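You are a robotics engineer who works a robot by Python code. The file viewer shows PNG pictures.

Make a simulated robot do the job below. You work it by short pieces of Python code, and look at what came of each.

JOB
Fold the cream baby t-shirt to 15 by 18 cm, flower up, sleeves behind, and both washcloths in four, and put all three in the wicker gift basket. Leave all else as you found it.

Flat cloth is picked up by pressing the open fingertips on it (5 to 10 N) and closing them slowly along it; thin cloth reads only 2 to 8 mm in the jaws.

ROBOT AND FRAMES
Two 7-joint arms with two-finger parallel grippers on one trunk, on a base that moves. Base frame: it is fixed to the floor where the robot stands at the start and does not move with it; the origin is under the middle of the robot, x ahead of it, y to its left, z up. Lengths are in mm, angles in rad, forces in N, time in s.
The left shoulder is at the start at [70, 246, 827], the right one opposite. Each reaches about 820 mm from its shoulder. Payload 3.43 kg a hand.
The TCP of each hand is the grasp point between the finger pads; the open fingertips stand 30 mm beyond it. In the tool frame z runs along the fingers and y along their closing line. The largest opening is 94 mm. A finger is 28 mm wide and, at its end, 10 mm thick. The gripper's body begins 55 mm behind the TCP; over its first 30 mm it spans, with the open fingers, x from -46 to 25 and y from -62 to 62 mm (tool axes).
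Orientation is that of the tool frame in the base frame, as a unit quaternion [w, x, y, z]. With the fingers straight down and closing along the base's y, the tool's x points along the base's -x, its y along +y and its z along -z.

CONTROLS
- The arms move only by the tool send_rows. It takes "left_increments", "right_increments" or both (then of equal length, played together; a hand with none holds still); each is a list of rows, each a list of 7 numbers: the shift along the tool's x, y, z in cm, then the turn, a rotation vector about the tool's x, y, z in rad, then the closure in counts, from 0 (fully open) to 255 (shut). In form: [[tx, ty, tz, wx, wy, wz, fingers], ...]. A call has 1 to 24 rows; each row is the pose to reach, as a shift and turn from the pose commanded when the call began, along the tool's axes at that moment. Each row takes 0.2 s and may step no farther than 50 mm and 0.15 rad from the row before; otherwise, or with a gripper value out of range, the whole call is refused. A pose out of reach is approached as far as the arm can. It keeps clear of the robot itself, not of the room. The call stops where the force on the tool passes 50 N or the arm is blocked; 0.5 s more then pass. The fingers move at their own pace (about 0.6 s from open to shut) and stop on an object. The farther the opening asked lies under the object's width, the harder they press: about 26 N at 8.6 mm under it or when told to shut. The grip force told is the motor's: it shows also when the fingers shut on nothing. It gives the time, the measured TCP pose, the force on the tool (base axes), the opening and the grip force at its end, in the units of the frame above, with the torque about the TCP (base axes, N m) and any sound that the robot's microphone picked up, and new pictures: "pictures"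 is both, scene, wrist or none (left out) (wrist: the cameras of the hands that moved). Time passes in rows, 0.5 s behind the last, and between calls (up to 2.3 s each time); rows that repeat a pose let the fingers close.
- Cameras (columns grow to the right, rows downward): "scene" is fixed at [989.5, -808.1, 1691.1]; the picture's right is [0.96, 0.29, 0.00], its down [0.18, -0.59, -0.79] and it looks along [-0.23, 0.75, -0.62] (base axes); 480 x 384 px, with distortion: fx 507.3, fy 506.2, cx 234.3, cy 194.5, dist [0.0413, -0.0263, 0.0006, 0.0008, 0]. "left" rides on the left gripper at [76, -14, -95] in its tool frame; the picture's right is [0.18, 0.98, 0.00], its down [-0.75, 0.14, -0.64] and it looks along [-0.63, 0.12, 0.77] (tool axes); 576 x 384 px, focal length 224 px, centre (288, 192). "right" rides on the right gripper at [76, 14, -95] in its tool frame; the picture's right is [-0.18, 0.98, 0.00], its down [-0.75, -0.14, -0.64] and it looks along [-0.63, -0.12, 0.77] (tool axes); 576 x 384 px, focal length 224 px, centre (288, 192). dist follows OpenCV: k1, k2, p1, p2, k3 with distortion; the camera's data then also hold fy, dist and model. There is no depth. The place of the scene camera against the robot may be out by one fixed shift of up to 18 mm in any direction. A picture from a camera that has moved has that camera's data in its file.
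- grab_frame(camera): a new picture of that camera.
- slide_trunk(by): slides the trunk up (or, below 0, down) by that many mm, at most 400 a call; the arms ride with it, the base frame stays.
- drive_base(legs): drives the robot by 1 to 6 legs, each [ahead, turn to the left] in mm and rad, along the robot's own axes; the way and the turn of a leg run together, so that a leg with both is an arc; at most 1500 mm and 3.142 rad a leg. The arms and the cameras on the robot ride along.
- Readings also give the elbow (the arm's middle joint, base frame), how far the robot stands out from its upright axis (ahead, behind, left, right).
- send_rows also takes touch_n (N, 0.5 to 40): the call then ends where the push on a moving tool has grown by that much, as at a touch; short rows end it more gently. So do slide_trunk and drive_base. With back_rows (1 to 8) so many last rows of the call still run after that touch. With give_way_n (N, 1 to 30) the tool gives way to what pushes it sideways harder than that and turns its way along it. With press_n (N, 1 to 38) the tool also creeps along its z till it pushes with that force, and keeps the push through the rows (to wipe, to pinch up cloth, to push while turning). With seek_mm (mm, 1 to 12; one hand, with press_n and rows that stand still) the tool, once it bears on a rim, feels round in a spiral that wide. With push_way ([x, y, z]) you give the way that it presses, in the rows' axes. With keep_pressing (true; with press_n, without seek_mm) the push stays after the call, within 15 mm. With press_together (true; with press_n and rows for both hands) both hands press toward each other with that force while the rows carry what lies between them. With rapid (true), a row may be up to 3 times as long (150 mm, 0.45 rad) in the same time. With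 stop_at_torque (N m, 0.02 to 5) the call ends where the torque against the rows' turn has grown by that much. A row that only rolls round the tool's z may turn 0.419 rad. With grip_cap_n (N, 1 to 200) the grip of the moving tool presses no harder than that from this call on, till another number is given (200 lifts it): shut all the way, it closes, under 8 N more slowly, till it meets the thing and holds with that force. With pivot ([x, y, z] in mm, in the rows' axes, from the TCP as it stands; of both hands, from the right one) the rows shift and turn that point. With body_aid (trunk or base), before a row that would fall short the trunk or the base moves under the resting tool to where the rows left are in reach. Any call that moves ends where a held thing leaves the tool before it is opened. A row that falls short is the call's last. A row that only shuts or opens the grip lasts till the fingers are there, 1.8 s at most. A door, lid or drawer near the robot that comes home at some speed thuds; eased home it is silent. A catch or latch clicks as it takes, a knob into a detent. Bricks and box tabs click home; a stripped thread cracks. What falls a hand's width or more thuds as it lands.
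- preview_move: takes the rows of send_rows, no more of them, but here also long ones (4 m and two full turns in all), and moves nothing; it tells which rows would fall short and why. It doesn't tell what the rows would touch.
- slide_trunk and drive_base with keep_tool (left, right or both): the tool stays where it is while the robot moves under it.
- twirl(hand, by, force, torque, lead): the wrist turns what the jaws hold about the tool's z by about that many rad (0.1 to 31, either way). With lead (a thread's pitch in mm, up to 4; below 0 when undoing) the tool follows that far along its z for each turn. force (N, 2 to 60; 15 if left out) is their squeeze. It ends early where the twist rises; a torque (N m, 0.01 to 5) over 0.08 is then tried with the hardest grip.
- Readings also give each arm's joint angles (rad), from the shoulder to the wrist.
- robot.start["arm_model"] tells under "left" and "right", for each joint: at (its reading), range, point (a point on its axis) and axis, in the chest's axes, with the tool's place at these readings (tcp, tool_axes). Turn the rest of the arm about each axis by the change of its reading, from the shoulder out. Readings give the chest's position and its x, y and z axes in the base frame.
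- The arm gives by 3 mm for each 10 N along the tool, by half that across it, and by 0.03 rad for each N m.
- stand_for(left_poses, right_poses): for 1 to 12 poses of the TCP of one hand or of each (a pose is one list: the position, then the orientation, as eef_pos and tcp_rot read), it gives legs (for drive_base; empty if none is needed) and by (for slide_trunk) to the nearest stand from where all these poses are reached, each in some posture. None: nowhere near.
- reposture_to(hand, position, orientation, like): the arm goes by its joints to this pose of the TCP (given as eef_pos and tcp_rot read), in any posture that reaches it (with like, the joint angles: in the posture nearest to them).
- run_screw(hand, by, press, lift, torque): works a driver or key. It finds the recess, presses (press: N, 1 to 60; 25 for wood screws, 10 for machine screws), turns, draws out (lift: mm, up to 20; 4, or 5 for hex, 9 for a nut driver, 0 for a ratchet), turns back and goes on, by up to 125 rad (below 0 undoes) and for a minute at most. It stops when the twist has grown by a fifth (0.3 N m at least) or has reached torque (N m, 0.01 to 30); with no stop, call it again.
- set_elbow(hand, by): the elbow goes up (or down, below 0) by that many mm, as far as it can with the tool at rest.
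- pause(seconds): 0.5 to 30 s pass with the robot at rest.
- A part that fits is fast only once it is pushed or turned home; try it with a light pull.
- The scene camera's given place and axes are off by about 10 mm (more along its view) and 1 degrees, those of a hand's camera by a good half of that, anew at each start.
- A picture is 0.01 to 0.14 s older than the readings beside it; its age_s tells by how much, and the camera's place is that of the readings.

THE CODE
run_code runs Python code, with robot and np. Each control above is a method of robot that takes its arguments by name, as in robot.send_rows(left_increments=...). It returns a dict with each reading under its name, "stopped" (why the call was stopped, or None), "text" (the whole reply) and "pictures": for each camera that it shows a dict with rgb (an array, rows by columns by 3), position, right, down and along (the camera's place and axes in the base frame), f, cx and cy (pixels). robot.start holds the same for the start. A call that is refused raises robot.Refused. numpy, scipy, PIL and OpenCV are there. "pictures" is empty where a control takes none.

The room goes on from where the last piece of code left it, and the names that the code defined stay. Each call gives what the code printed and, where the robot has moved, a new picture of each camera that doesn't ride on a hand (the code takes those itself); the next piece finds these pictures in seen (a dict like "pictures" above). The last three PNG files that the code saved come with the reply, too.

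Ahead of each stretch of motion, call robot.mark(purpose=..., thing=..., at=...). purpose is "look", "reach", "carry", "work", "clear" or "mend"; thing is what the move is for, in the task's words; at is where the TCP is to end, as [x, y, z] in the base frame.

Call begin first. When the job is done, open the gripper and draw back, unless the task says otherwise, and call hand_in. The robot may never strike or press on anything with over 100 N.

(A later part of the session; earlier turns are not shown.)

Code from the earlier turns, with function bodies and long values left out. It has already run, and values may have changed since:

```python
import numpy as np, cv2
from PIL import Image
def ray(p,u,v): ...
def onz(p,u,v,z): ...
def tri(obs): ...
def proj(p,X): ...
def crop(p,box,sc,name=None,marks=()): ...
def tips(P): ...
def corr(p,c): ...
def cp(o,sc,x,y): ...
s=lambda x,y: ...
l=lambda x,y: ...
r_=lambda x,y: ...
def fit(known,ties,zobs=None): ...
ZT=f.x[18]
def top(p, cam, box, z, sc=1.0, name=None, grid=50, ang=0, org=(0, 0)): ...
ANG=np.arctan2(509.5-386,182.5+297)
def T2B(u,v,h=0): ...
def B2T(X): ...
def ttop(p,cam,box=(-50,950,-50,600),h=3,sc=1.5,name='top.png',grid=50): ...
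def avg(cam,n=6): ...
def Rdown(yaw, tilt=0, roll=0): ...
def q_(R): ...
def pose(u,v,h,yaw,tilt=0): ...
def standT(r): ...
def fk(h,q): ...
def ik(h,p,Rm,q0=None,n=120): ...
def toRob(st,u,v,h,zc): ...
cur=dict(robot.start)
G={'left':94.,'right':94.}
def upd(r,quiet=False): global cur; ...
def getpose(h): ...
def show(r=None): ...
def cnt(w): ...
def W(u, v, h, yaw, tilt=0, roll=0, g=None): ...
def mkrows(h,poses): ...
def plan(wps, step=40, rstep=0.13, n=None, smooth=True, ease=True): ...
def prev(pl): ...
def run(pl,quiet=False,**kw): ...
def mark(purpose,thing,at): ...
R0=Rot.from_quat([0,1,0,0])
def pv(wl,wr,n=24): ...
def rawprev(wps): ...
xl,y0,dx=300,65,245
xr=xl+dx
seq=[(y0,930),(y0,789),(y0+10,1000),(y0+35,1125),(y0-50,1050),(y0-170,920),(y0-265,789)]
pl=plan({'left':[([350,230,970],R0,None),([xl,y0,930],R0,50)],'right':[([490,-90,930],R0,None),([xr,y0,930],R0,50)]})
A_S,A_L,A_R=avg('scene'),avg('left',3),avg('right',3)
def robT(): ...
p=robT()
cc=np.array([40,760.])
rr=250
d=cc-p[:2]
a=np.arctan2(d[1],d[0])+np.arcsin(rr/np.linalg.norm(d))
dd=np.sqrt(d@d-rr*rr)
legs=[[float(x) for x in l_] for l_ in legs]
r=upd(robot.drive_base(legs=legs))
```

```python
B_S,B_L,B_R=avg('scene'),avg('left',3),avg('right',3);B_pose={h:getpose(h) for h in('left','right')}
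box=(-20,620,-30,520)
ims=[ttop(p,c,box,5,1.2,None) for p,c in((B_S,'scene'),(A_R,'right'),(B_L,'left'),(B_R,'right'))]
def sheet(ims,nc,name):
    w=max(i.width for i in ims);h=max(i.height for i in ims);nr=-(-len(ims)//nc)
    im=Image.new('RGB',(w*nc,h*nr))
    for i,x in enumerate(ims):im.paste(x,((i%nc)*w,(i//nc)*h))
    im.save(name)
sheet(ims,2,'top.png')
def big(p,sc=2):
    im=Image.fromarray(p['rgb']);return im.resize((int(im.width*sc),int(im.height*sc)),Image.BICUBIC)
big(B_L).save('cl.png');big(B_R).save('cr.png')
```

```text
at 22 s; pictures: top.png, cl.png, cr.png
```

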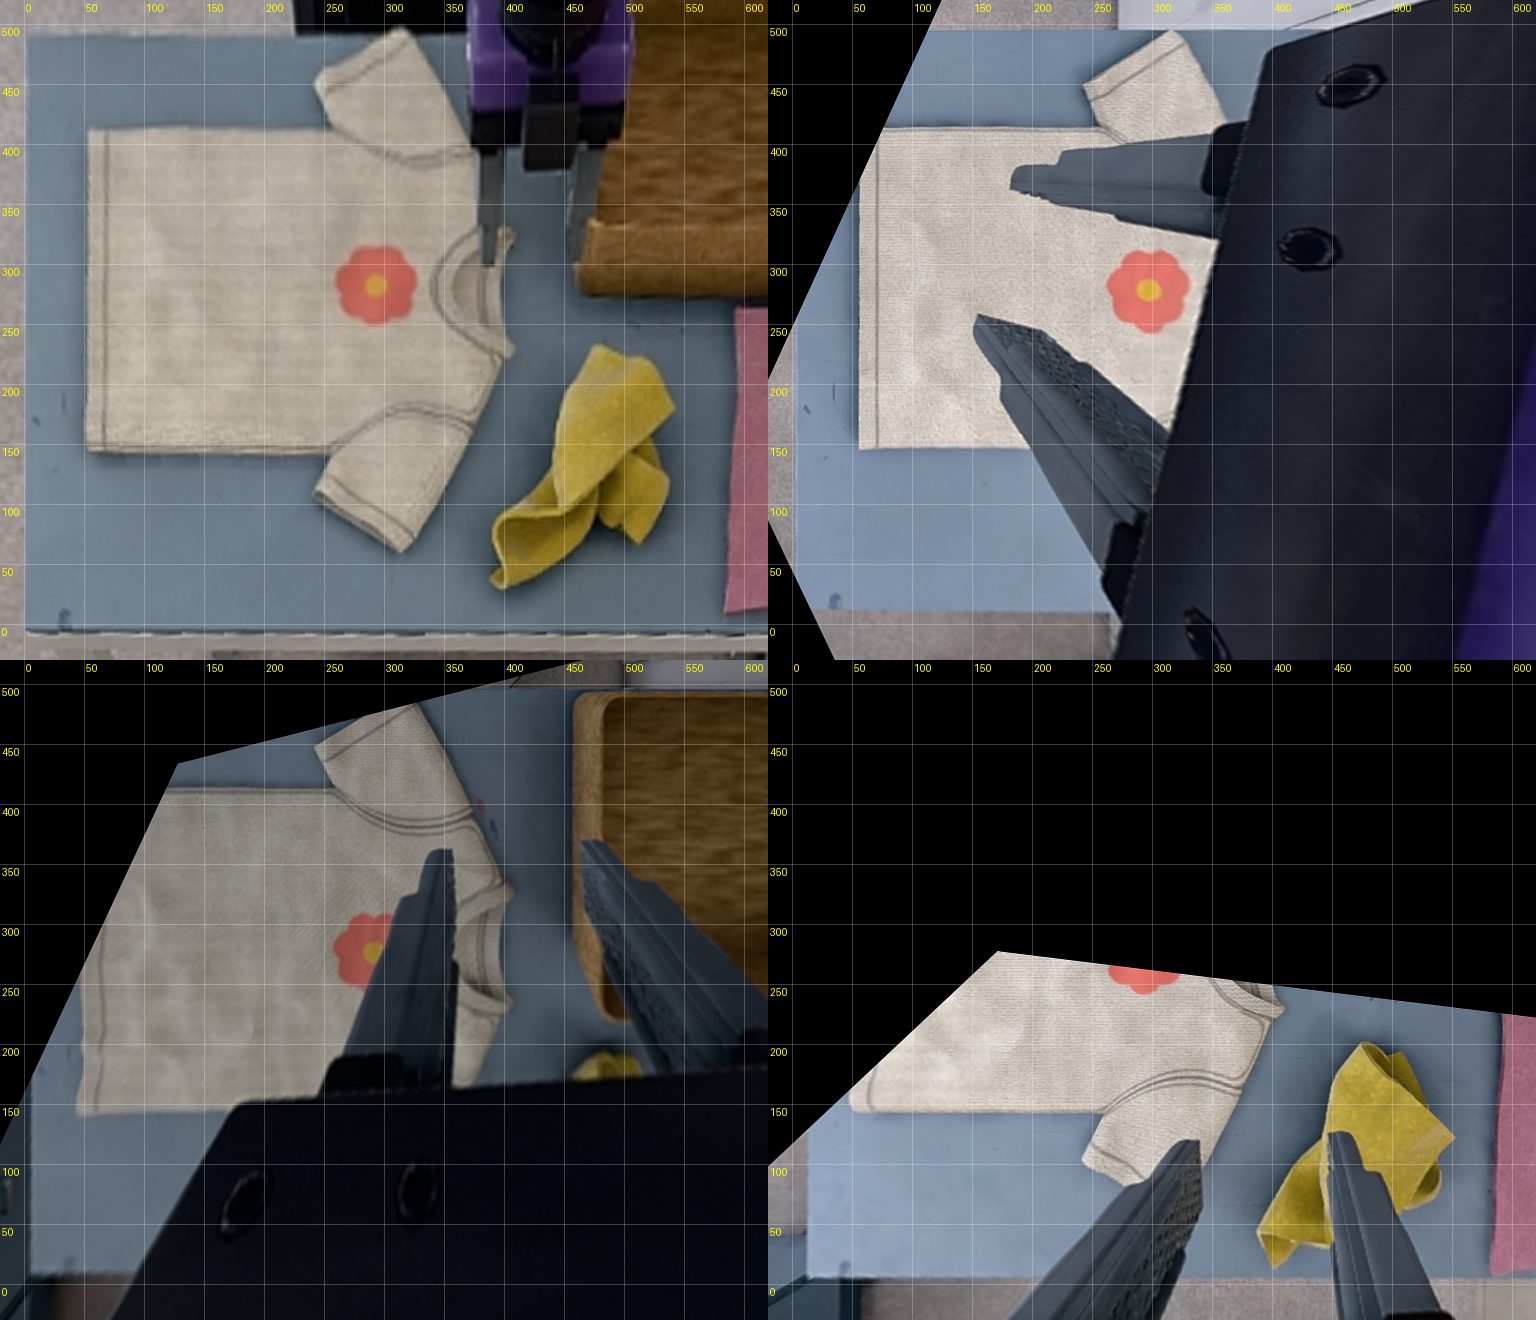

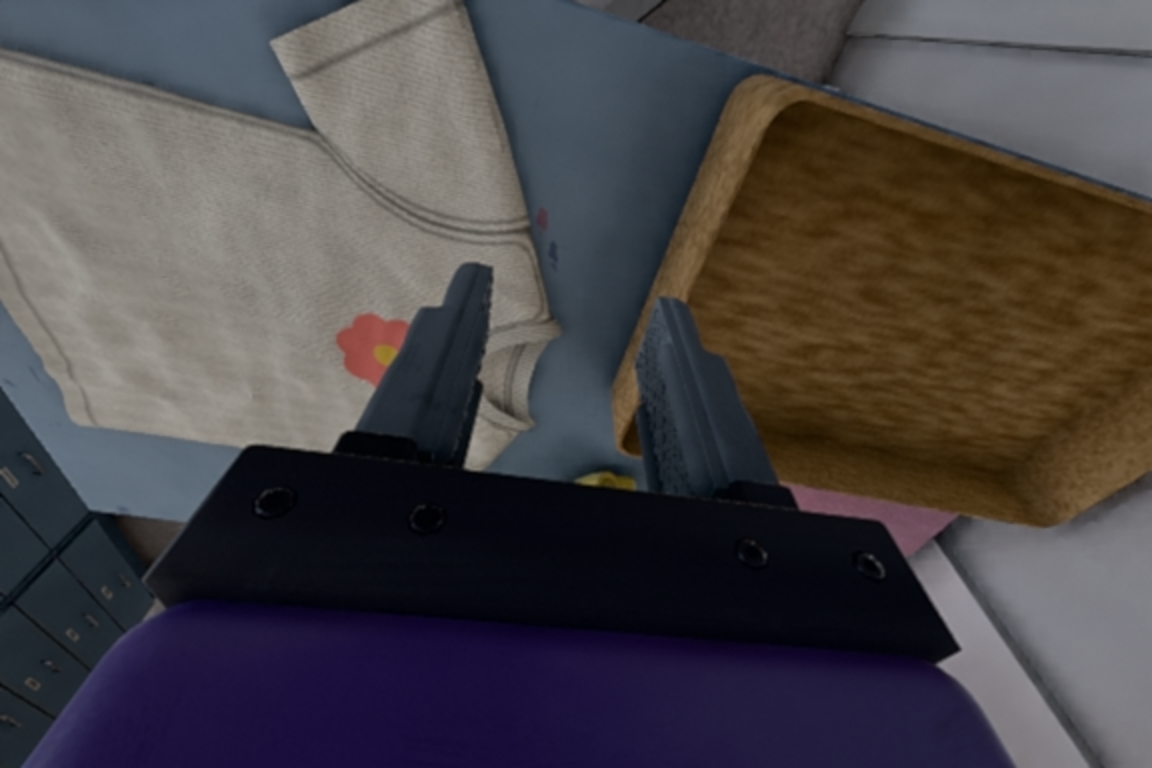

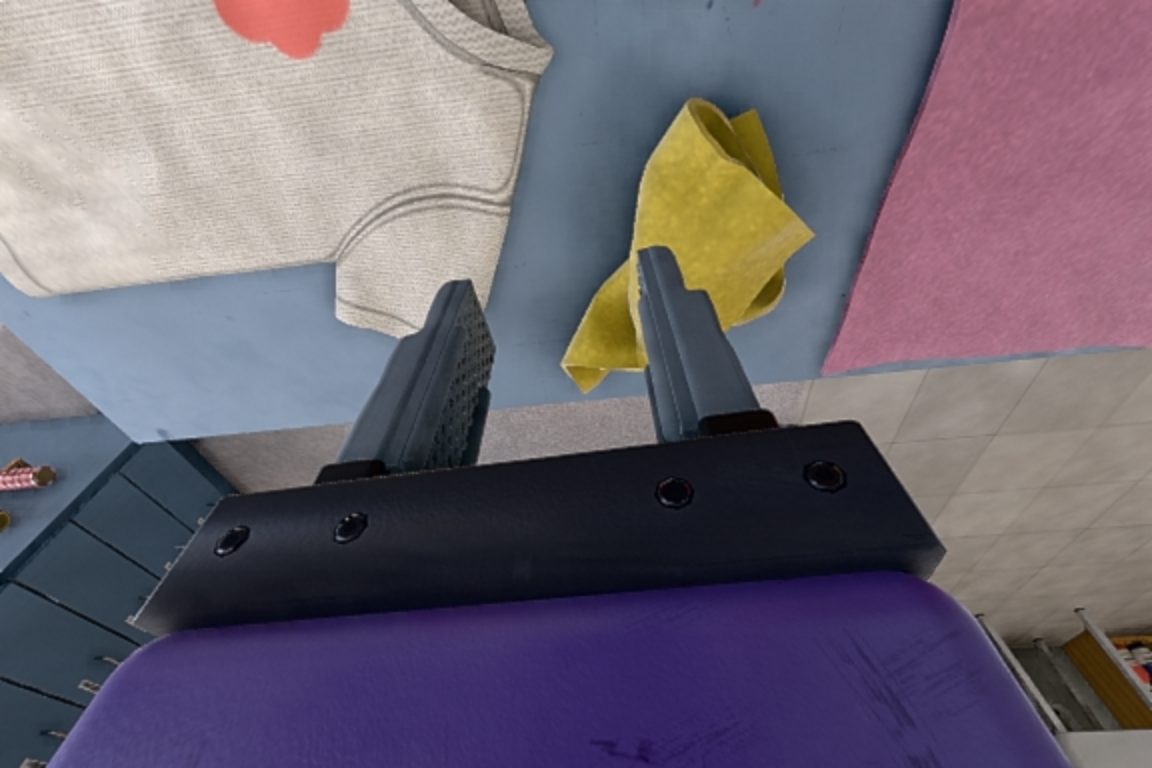

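```python
Y0=-np.pi/2
seq=[(355,30),(355,0),(375,200),(395,335),(310,260),(190,130),(105,15),(95,0)]
r=rawprev({'left':[W(u,398,h,Y0) for u,h in seq],'right':[W(u,158,h,Y0) for u,h in seq]})
r=rawprev({'left':[W(u,398,h,Y0-(.5 if u<300 else 0)) for u,h in seq],'right':[W(u,158,h,Y0) for u,h in seq]})
r=rawprev({'left':[W(u,388,h,Y0) for u,h in seq],'right':[W(u,168,h,Y0) for u,h in seq]})
```

```text
left hand would fall short: row 7, 8 (row 7: the arm would meet the robot's body; short by 21.0 mm and 0.0 rad; no clear posture reaches the last pose from here; it does with the tool turned by [-0.07, 0.262, 0.0] rad about the base axes; with body_aid the robot looks for a place from which the rows are in reach)
left hand would fall short: row 7, 8 (row 7: the arm would meet the robot's body; short by 25.0 mm and 0.0 rad; no clear posture reaches the last pose from here; it does with the tool turned by [0.07, 0.262, 0.0] rad about the base axes; with body_aid the robot looks for a place from which the rows are in reach)
left hand would fall short: row 7, 8 (row 7: the arm would meet the robot's body; short by 21.0 mm and 0.0 rad; no clear posture reaches the last pose from here; it does with the tool turned by [-0.07, 0.262, 0.0] rad about the base axes; with body_aid the robot looks for a place from which the rows are in reach)
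at 22 s; pictures: scene
```

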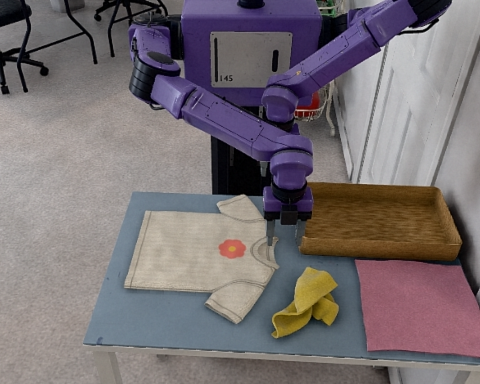

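```python
r=upd(robot.drive_base(legs=[[0,-0.11]]));print(robT())
seq=[(355,30),(355,0),(375,200),(395,335),(310,260),(190,130),(105,15),(95,0)]
r=rawprev({'left':[W(u,398,h,Y0) for u,h in seq],'right':[W(u,158,h,Y0) for u,h in seq]})
```

```text
stopped: None t 23.4 
 left: tip(T) [362.4 411.4 142.2] F [0.0, 0.2, 0.5] w 49.7 g 0.1 elbow(T) [628. 407. 569.] q [2.3, 0.37, 0.89, 2.36, -0.99, -1.02, 1.92]
 right: tip(T) [350.2 167.3 142.4] F [-0.2, -0.1, 0.4] w 50.0 g 0.1 elbow(T) [ 90. 369. 428.] q [1.71, -0.04, 1.23, 1.06, -0.8, -1.6, 1.53]
[317.3 715.4  -1.6]
every row is in reach
at 23 s; pictures: scene
```

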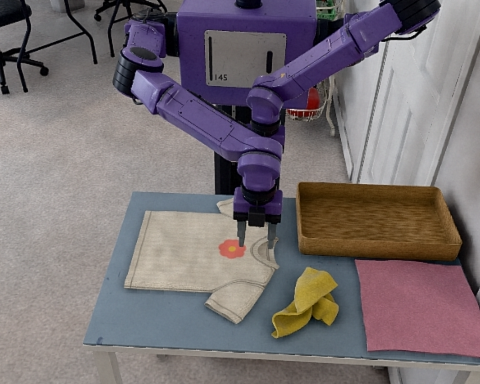

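```python
mark('reach','cream baby t-shirt',T2B(355,398,30))
r=run(plan({'left':[W(355,398,60,Y0),W(355,398,17,Y0)],'right':[W(354,158,60,Y0),W(354,158,17,Y0)]},step=32))
def look(name='w.png',sc=1.5):
    global PL_,PR_
    PL_,PR_=avg('left',2),avg('right',2);sheet([big(PL_,sc),big(PR_,sc)],2,name)
look()
```

```text
stopped: None t 25.1 
 left: tip(T) [355.6 398.   17.2] F [0.1, -1.1, 0.2] w 49.7 g 0.0 elbow(T) [565. 357. 496.] q [1.99, 0.15, 0.7, 2.16, -1.41, -0.8, 2.11]
 right: tip(T) [354.3 157.9  17. ] F [0.1, -0.1, 0.7] w 50.0 g 0.0 elbow(T) [129. 378. 352.] q [1.45, -0.18, 1.14, 0.78, -0.95, -1.42, 1.29]
["left joints allow a turn about the tool's z of: [5.061, -1.222]", "right joints allow a turn about the tool's z of: [1.745, -4.363]"]
at 25 s; pictures: scene, w.png
```

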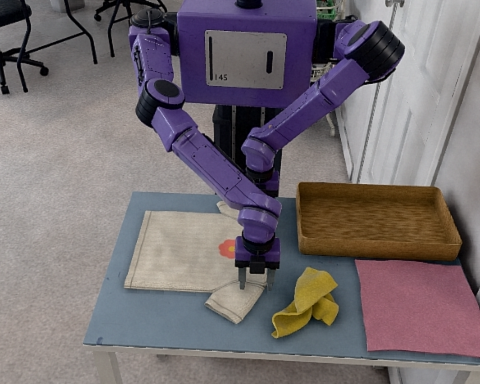

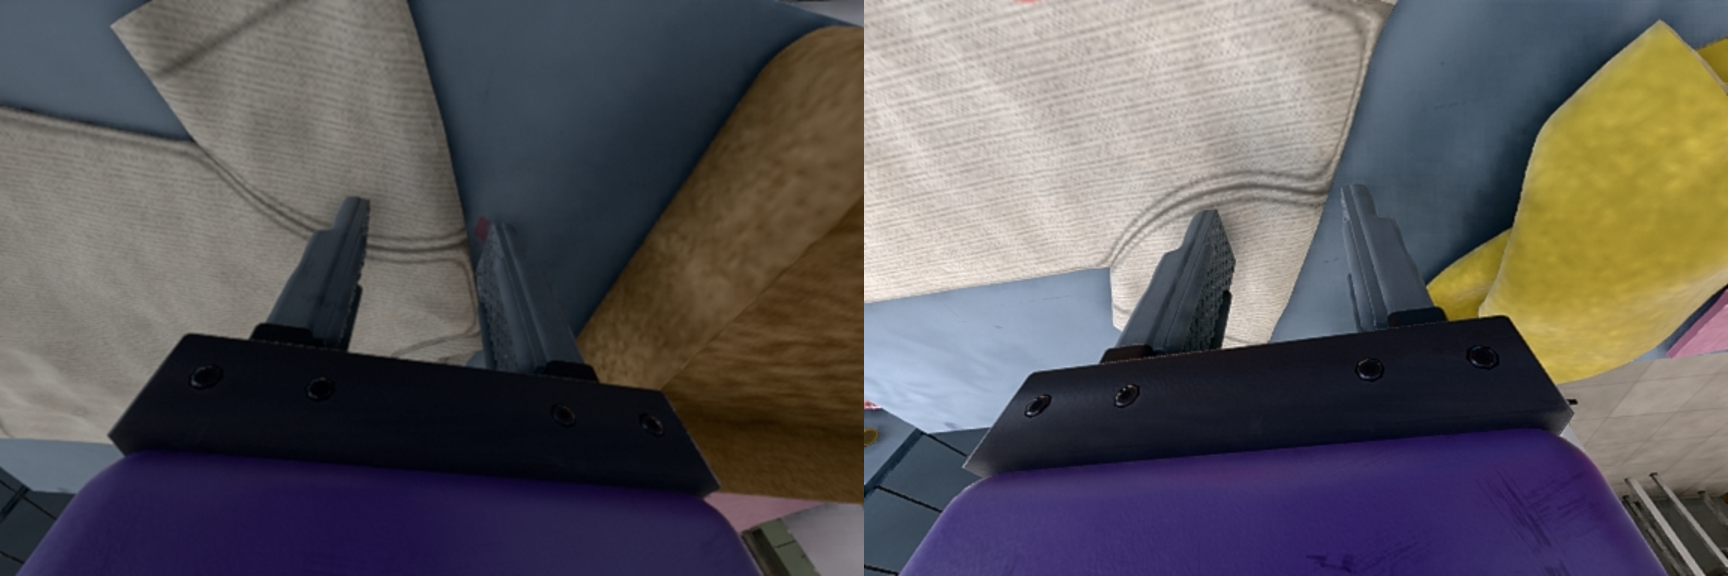

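```python
g=cnt(50)
rows=[[0,0,.5,0,0,0,g]]+[[0,0,.8,0,0,0,g]]*6
r=upd(robot.send_rows(left_increments=rows,right_increments=rows,press_n=7));print(r['text'])
look()
```

```text
stopped: None t 26.8 
 left: tip(T) [355.5 397.9   3.4] F [1.0, -1.3, 6.0] w 49.7 g 0.1 elbow(T) [560. 355. 486.] q [1.96, 0.13, 0.68, 2.14, -1.46, -0.78, 2.13]
 right: tip(T) [354.8 158.3   2.4] F [-0.6, 0.1, 6.8] w 50.0 g 0.3 elbow(T) [136. 381. 343.] q [1.42, -0.21, 1.12, 0.72, -0.95, -1.4, 1.27]
t: 26.8
left_eef_pos: [754.6, 177.1, 792.1]
left_tcp_rot: [0.0, 0.612, 0.791, -0.002]
left_force: [1.0, -1.3, 6.0]
left_mean force: [0.31, -1.23, 4.67]
left_moment: [-0.01, 0.08, 0.04]
left_gripper_width: 49.7
left_grasp_force: 0.1
left_joint angles: [1.958, 0.126, 0.681, 2.136, -1.457, -0.777, 2.129]
left_elbow: [963.0, 186.0, 1245.0]
right_eef_pos: [813.7, -55.2, 791.1]
right_tcp_rot: [-0.001, 0.613, 0.79, -0.001]
right_force: [-0.6, 0.1, 6.8]
right_mean force: [-0.26, -0.22, 3.88]
right_moment: [-0.03, 0.22, 0.02]
right_gripper_width: 50.0
right_grasp_force: 0.3
right_joint angles: [1.415, -0.208, 1.121, 0.723, -0.953, -1.403, 1.271]
right_elbow: [546.0, 106.0, 1102.0]
left joints allow a turn about the tool's z of: [5.061, -0.873]
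right joints allow a turn about the tool's z of: [1.92, -4.363]
trunk travel left (down, up): [-737.0, 103.0]
robot x, y, heading: [638.3, 474.9, -1.374]
stands out: [610.0, 270.0, 340.0, 310.0]
chest position: [636.0, 474.4, 1157.1]
chest axes: [[0.1972, -0.9804, 0.0009], [0.9804, 0.1972, 0.0], [-0.0001, 0.0009, 1.0]]
at 27 s; pictures: scene, w.png
```

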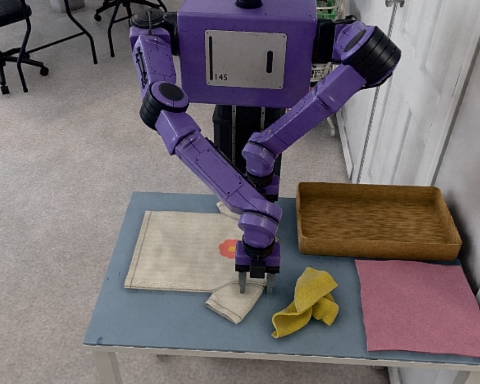

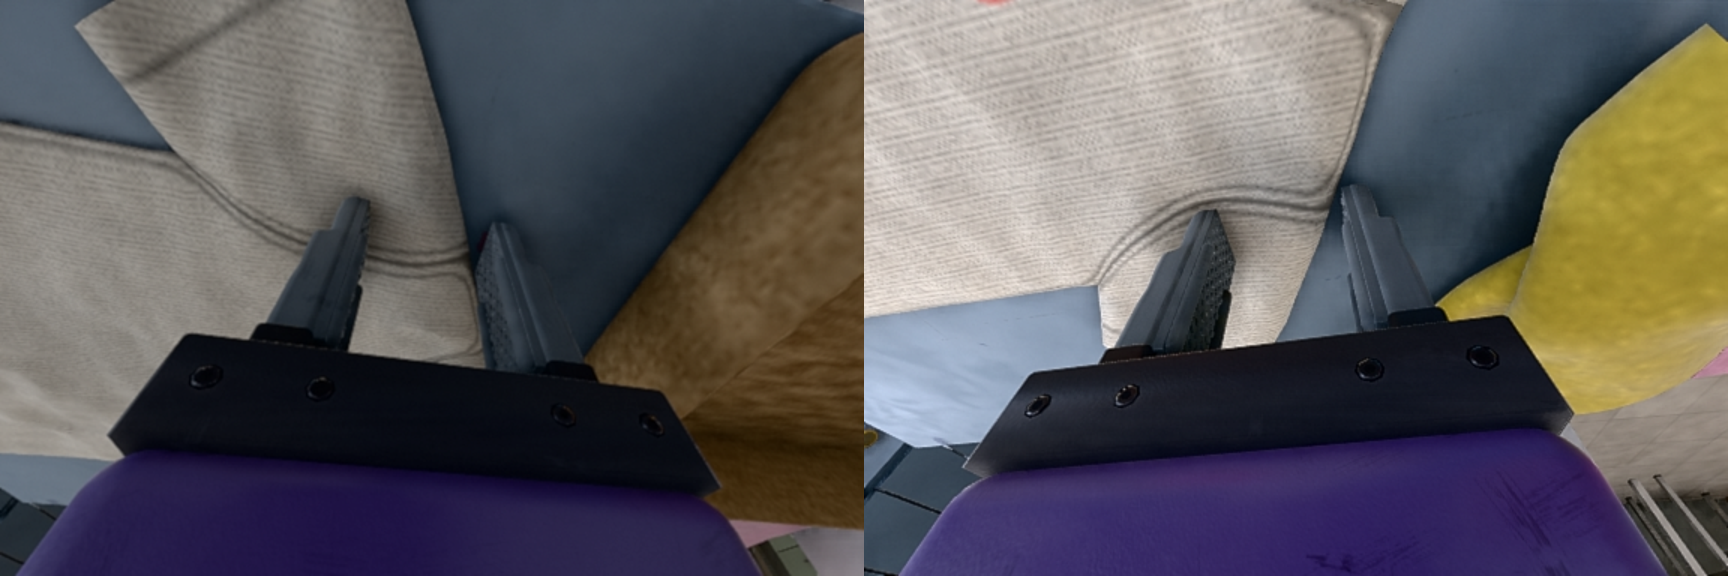

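```python
rows=[[0,0,0,0,0,0,cnt(w)] for w in (44,38,32,26,20,14,0,0)]
r=upd(robot.send_rows(left_increments=rows,right_increments=rows,press_n=7));G['left']=G['right']=0.
look()
```

```text
stopped: None t 39.2 
 left: tip(T) [354.4 398.4   3.5] F [-2.0, -0.7, 6.3] w 5.4 g 2.7 elbow(T) [557. 354. 488.] q [1.96, 0.12, 0.68, 2.13, -1.45, -0.76, 2.12]
 right: tip(T) [354.  157.9   2.5] F [-2.1, -0.2, 6.9] w 4.7 g 4.1 elbow(T) [137. 381. 342.] q [1.42, -0.21, 1.12, 0.72, -0.95, -1.4, 1.26]
at 39 s; pictures: scene, w.png
```

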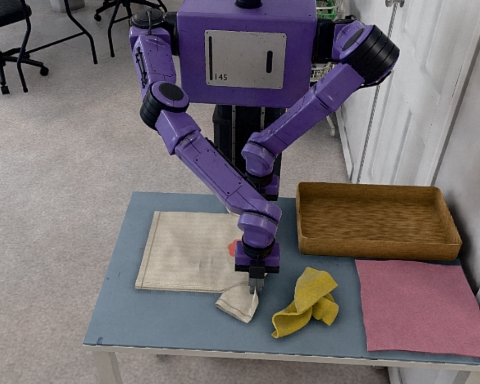

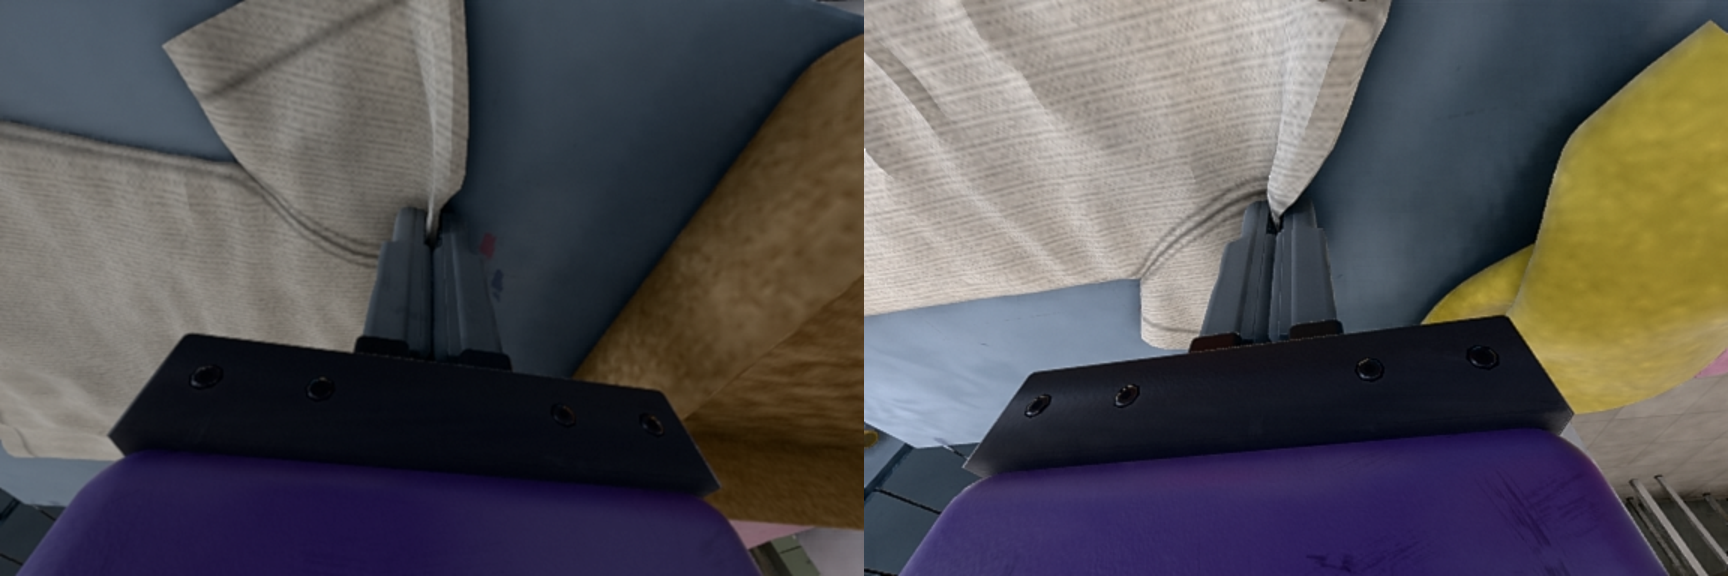

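```python
r=robot.grab_frame(camera='scene');print(r['text'])
ttop(avg('scene',3),'scene',(-20,620,-30,520),5,1.5,'top.png')
```

```text
taken
at 39 s; pictures: top.png
```

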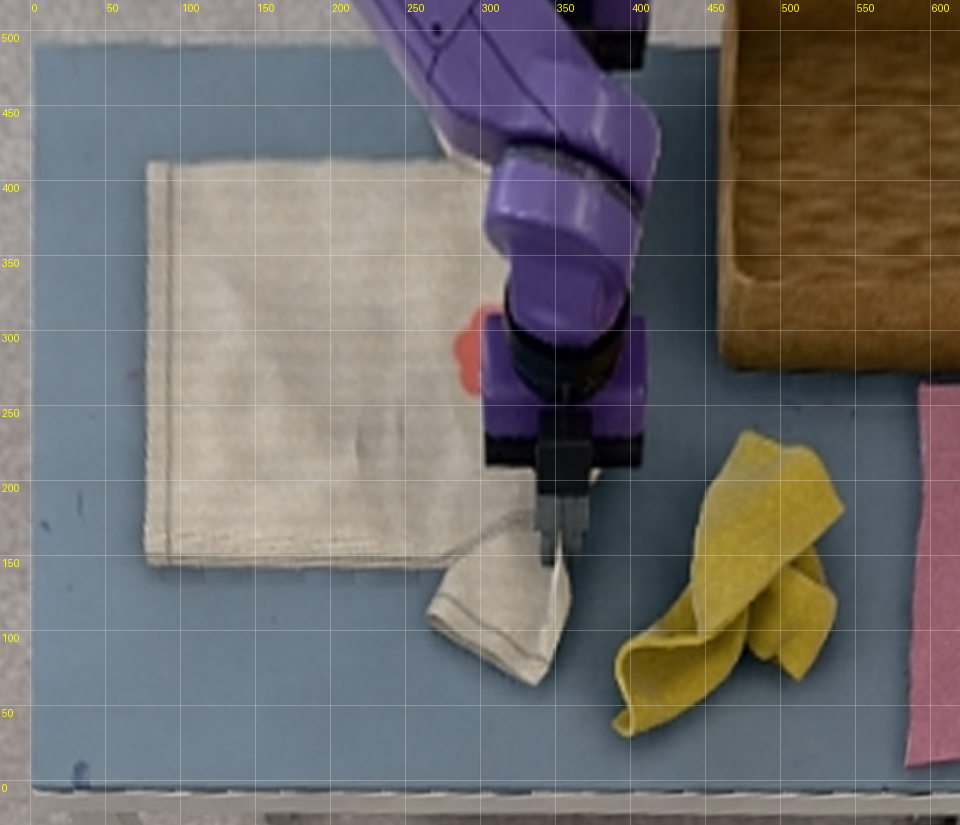

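```python
mark('work','cream baby t-shirt',T2B(398,398,335))
r=run(plan({'left':[W(356,398,55,Y0)],'right':[W(356,158,55,Y0)]},step=18))
if min(cur['left_gripper_width'],cur['right_gripper_width'])>1.2 and min(cur['left_grasp_force'],cur['right_grasp_force'])>8 and not r['stopped']:
    r=run(plan({'left':[W(375,397,190,Y0),W(398,396,305,Y0)],'right':[W(375,159,190,Y0),W(398,160,305,Y0)]},step=26))
look()
big(avg('scene',3),2.5).save('s.png')
```

```text
stopped: None t 40.6 
 left: tip(T) [356.6 398.   52.6] F [-0.9, -1.0, -0.3] w 3.6 g 25.6 elbow(T) [575. 370. 525.] q [2.1, 0.18, 0.74, 2.22, -1.29, -0.83, 2.06]
 right: tip(T) [355.9 158.4  52.1] F [0.0, 0.2, -0.2] w 4.3 g 3.3 elbow(T) [121. 373. 378.] q [1.54, -0.16, 1.13, 0.86, -0.88, -1.46, 1.34]
["left joints allow a turn about the tool's z of: [5.236, -1.396]", "right joints allow a turn about the tool's z of: [1.92, -4.363]"]
at 41 s; pictures: scene, w.png, s.png
```

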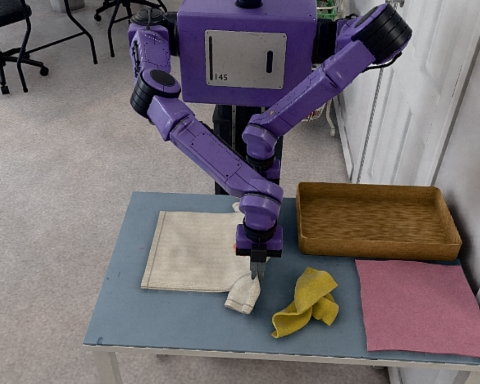

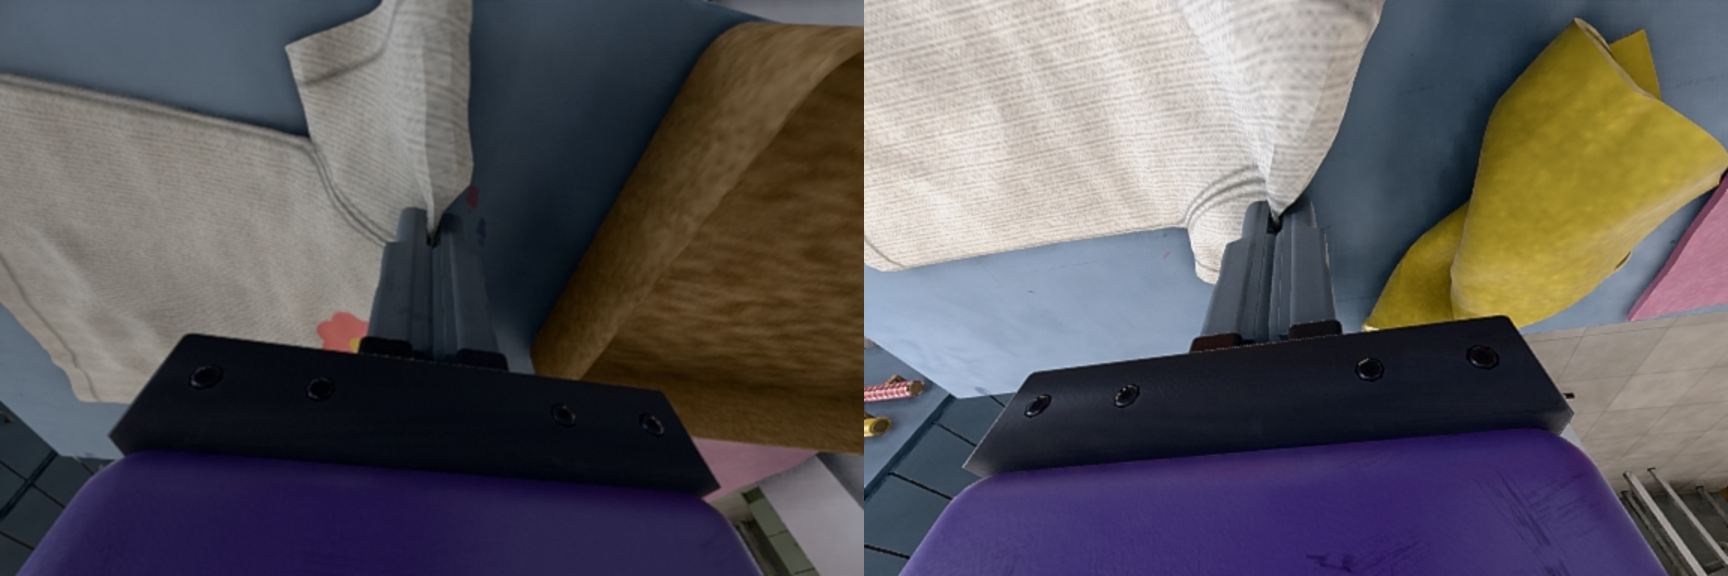

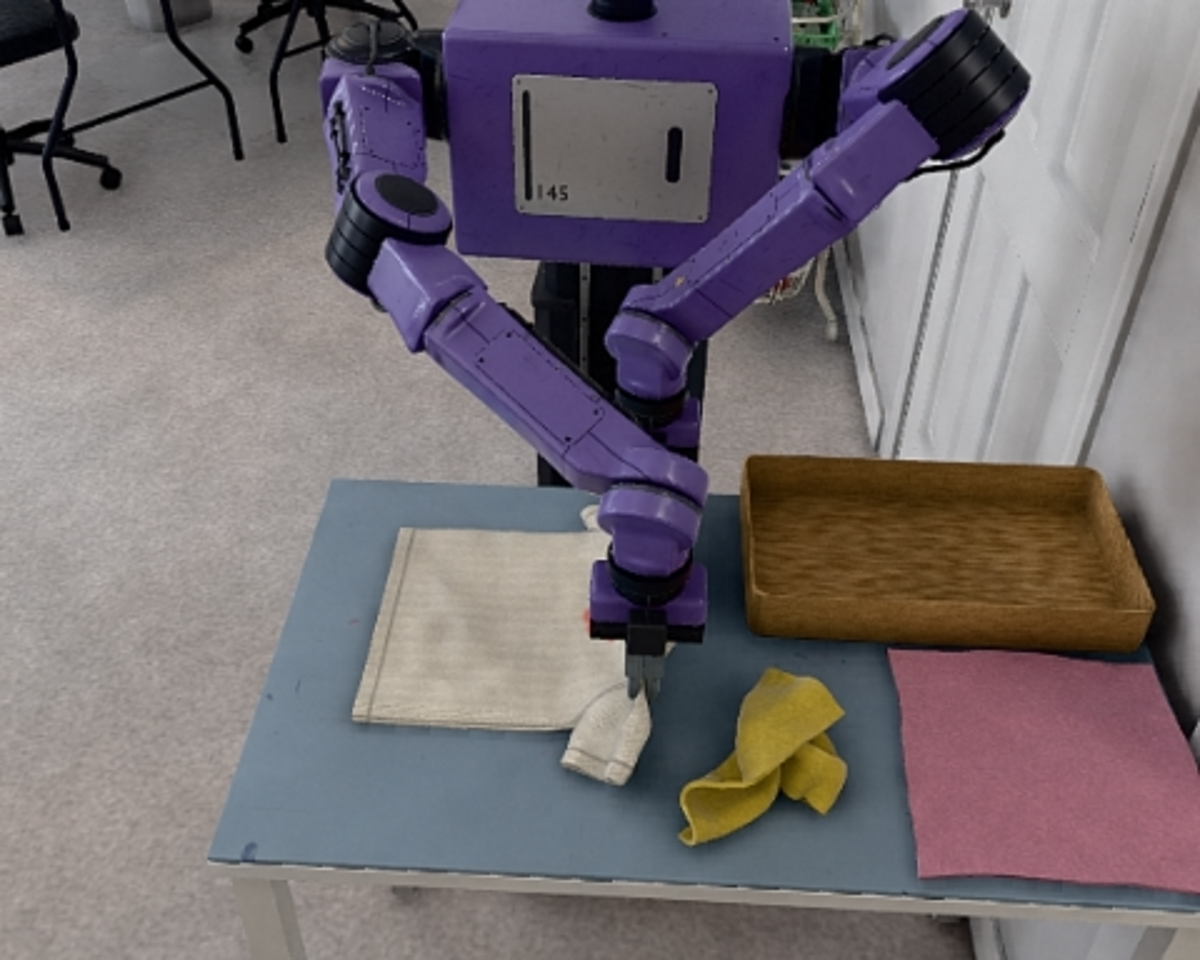

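```python
r=run(plan({'left':[W(375,397,190,Y0),W(398,396,305,Y0)],'right':[W(375,159,190,Y0),W(398,160,305,Y0)]},step=24))
look()
big(avg('scene',3),2.5).save('s.png')
```

```text
stopped: None t 44.2 
 left: tip(T) [398.9 394.8 305. ] F [-0.4, -0.3, -0.5] w 3.6 g 26.3 elbow(T) [706. 499. 609.] q [2.67, 0.65, 1.0, 2.3, -0.35, -1.49, 1.74]
 right: tip(T) [397.8 161.5 304.5] F [-0.4, -0.1, -0.3] w 4.3 g 2.9 elbow(T) [161. 398. 488.] q [1.94, -0.29, 1.31, 0.66, -0.41, -2.0, 1.52]
["left joints allow a turn about the tool's z of: [5.934, -1.571]", "right joints allow a turn about the tool's z of: [1.571, -4.887]"]
at 46 s; pictures: scene, w.png, s.png
```

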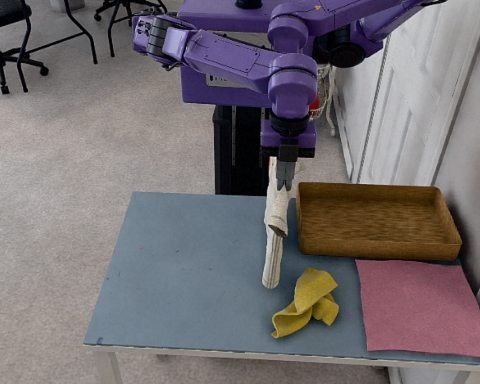

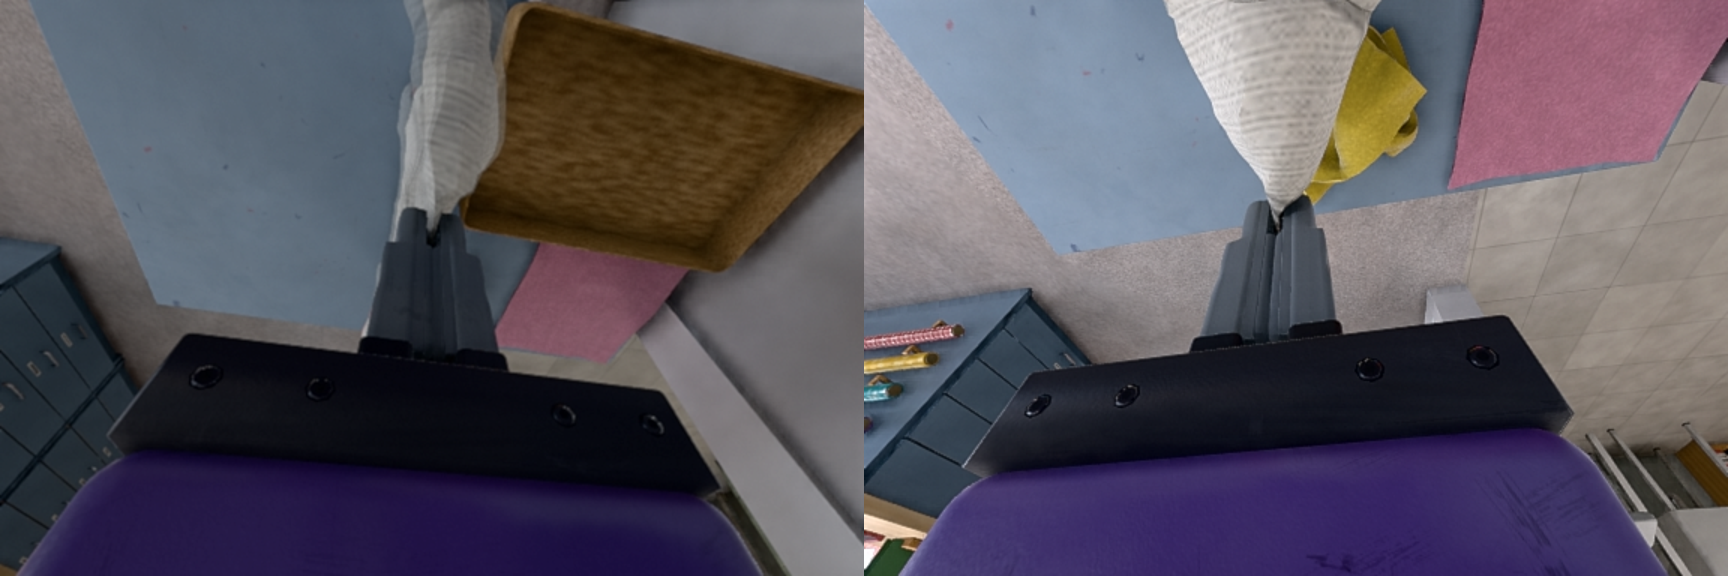

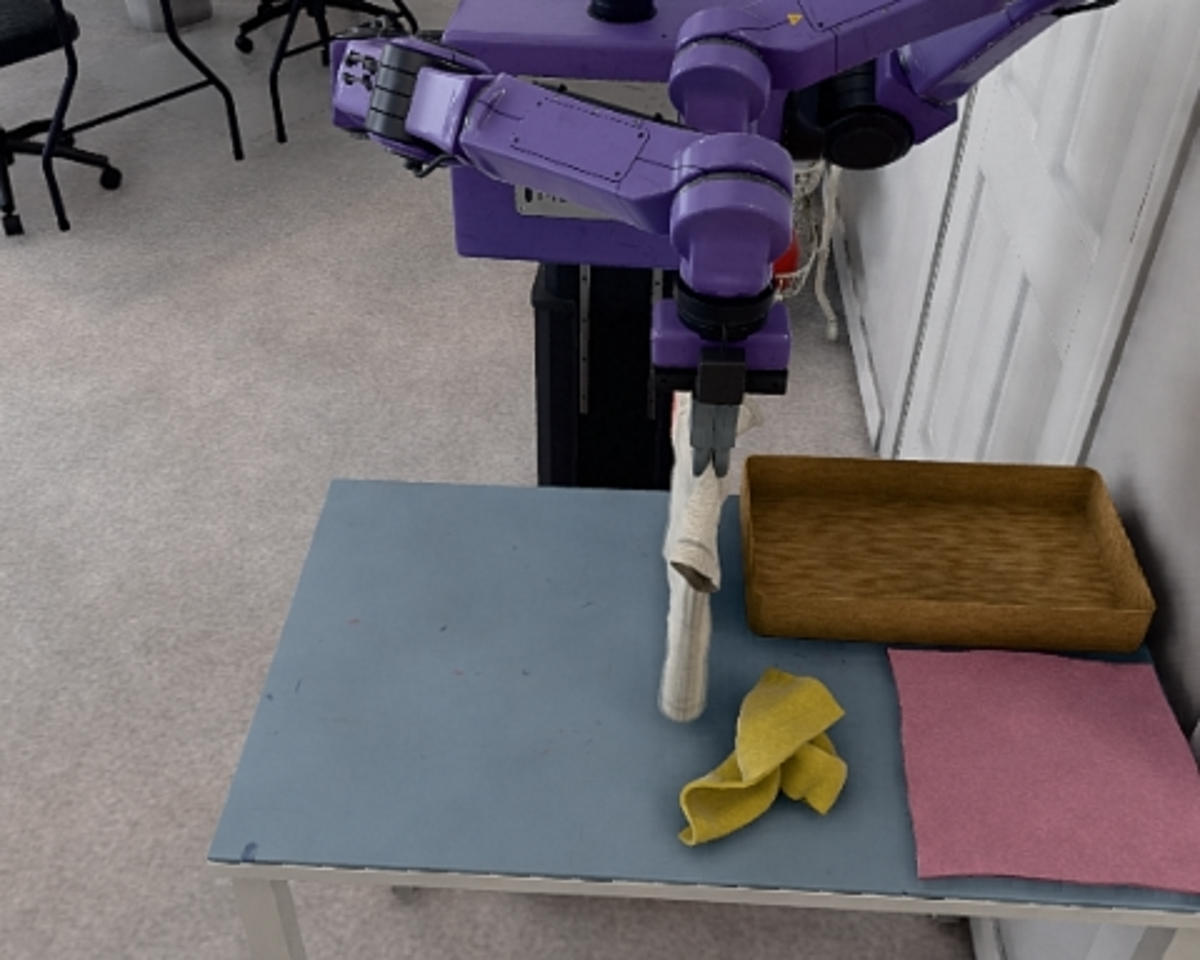

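```python
path=[(392,268),(337,232),(262,168),(186,92),(136,40),(116,13)]
for rl in (0.35,0.2,0):
    pl=plan({'left':[W(u,396+2*i/5,h,Y0,0,rl*i/5) for i,(u,h) in enumerate(path)],'right':[W(u,160-2*i/5,h,Y0,0,rl*i/5) for i,(u,h) in enumerate(path)]},step=22)
    r=prev(pl)
    if 'every row' in r['text']:break
print(rl);RL=rl
if 'every row' in r['text']:
    mark('work','cream baby t-shirt',T2B(116,398,43))
    r=run(pl)
    look()
    big(avg('scene',3),2.5).save('s.png')
```

```text
22 rows; left hand would fall short: row 20, 21, 22 (row 20: the arm would meet the robot's body; short by 10.0 mm and 0.017 rad; no clear posture reaches the last pose from here; it does with the tool turned by [-0.07, 0.262, 0.0] rad about the base axes; with body_aid the robot looks for a place from which the rows are in reach)
22 rows; left hand would fall short: row 21, 22 (row 21: the arm would meet the robot's body; short by 6.0 mm and 0.0 rad; the last pose is in reach with the trunk moved by -100.0 mm; with body_aid the robot looks for a place from which the rows are in reach)
21 rows; every row is in reach
0
stopped: None t 50.6 
 left: tip(T) [115.1 399.7  14. ] F [0.1, -1.3, 0.0] w 3.6 g 26.5 elbow(T) [409. 381. 396.] q [1.62, -0.39, 1.04, 1.35, -1.04, -1.23, 2.07]
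 right: tip(T) [116.1 158.4  13.5] F [0.5, 0.3, 0.6] w 4.3 g 3.0 elbow(T) [-68. 400. 378.] q [1.55, 0.52, 1.12, 1.34, -1.11, -1.31, 1.12]
["left joints allow a turn about the tool's z of: [5.236, -0.873]", "right joints allow a turn about the tool's z of: [2.967, -4.189]"]
at 51 s; pictures: scene, w.png, s.png
```

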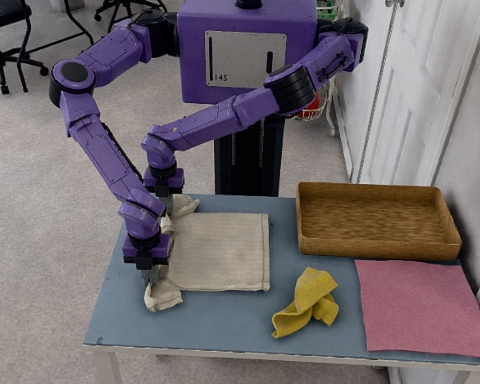

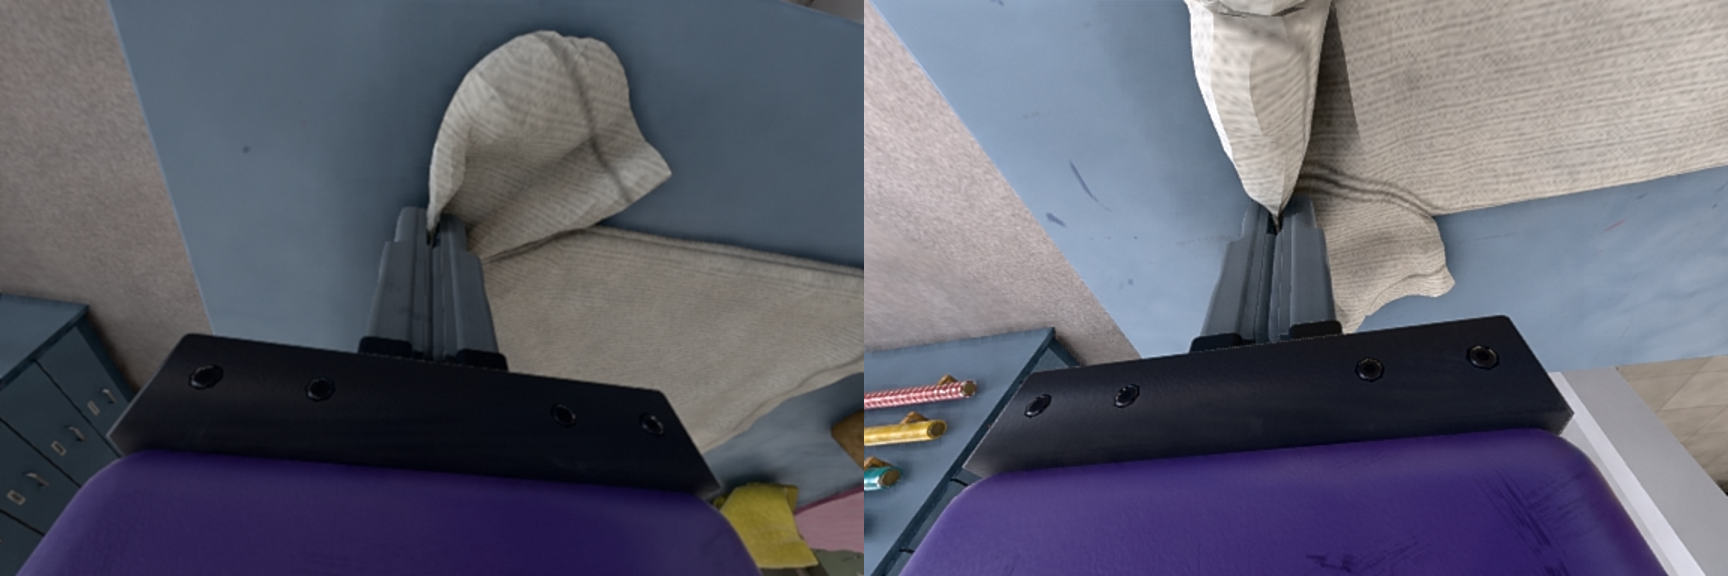

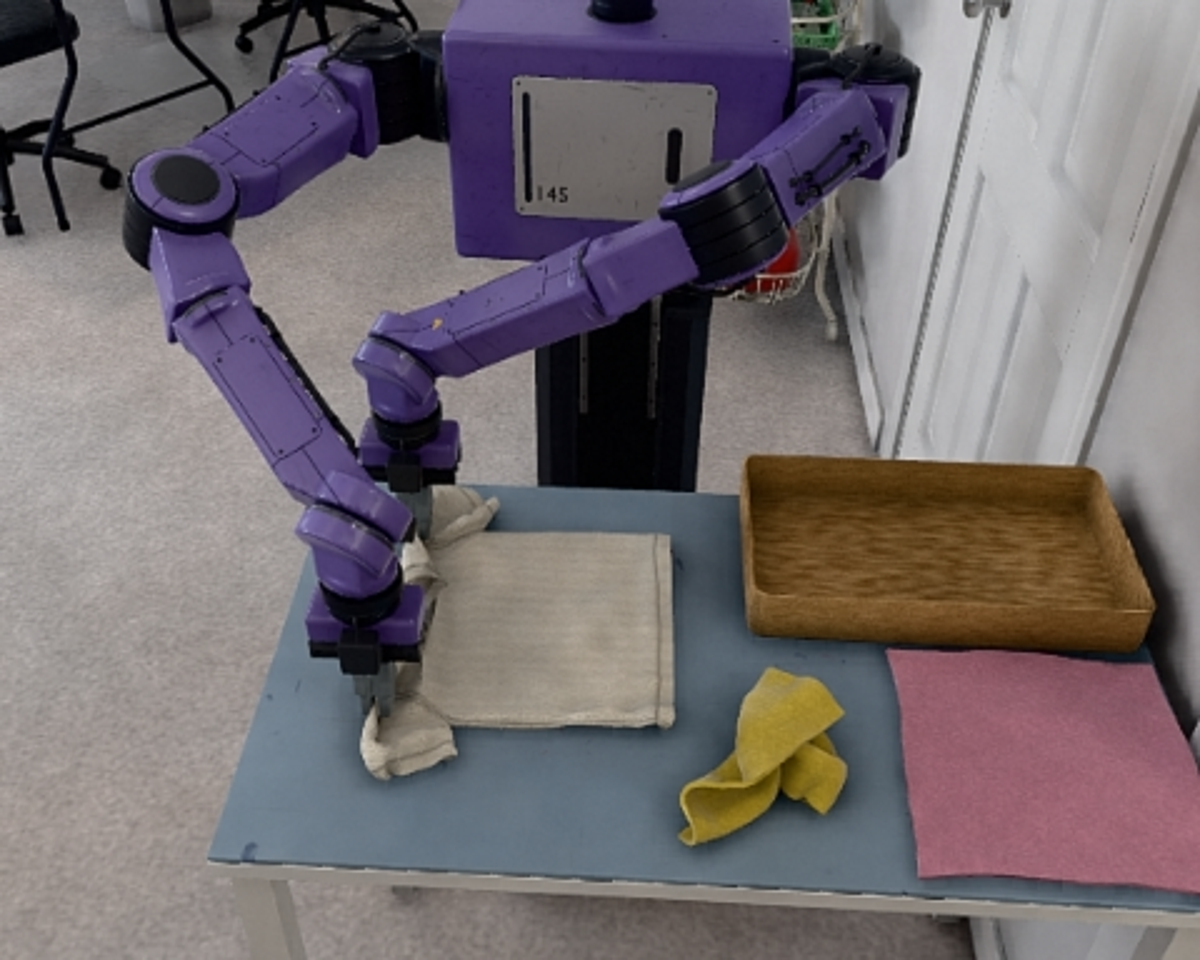

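```python
mark('clear','cream baby t-shirt',T2B(96,398,45))
pl=plan({'left':[W(96,398,15,Y0,g=50)],'right':[W(96,158,15,Y0,g=50)]},n=4,ease=False)
r=prev(pl)
r=run(pl)
look()
big(avg('scene',3),2.5).save('s.png')
```

```text
4 rows; every row is in reach
stopped: None t 52.2 
 left: tip(T) [ 96.1 397.6  14.8] F [-0.4, -0.6, 0.0] w 49.7 g 0.1 elbow(T) [404. 385. 368.] q [1.51, -0.41, 1.12, 1.25, -1.1, -1.36, 2.09]
 right: tip(T) [ 95.9 157.8  14.5] F [0.2, 0.0, -0.1] w 49.7 g 0.1 elbow(T) [-78. 405. 378.] q [1.55, 0.55, 1.12, 1.33, -1.1, -1.32, 1.08]
["left joints allow a turn about the tool's z of: [5.061, -0.873]", "right joints allow a turn about the tool's z of: [2.967, -4.189]"]
at 53 s; pictures: scene, w.png, s.png
```

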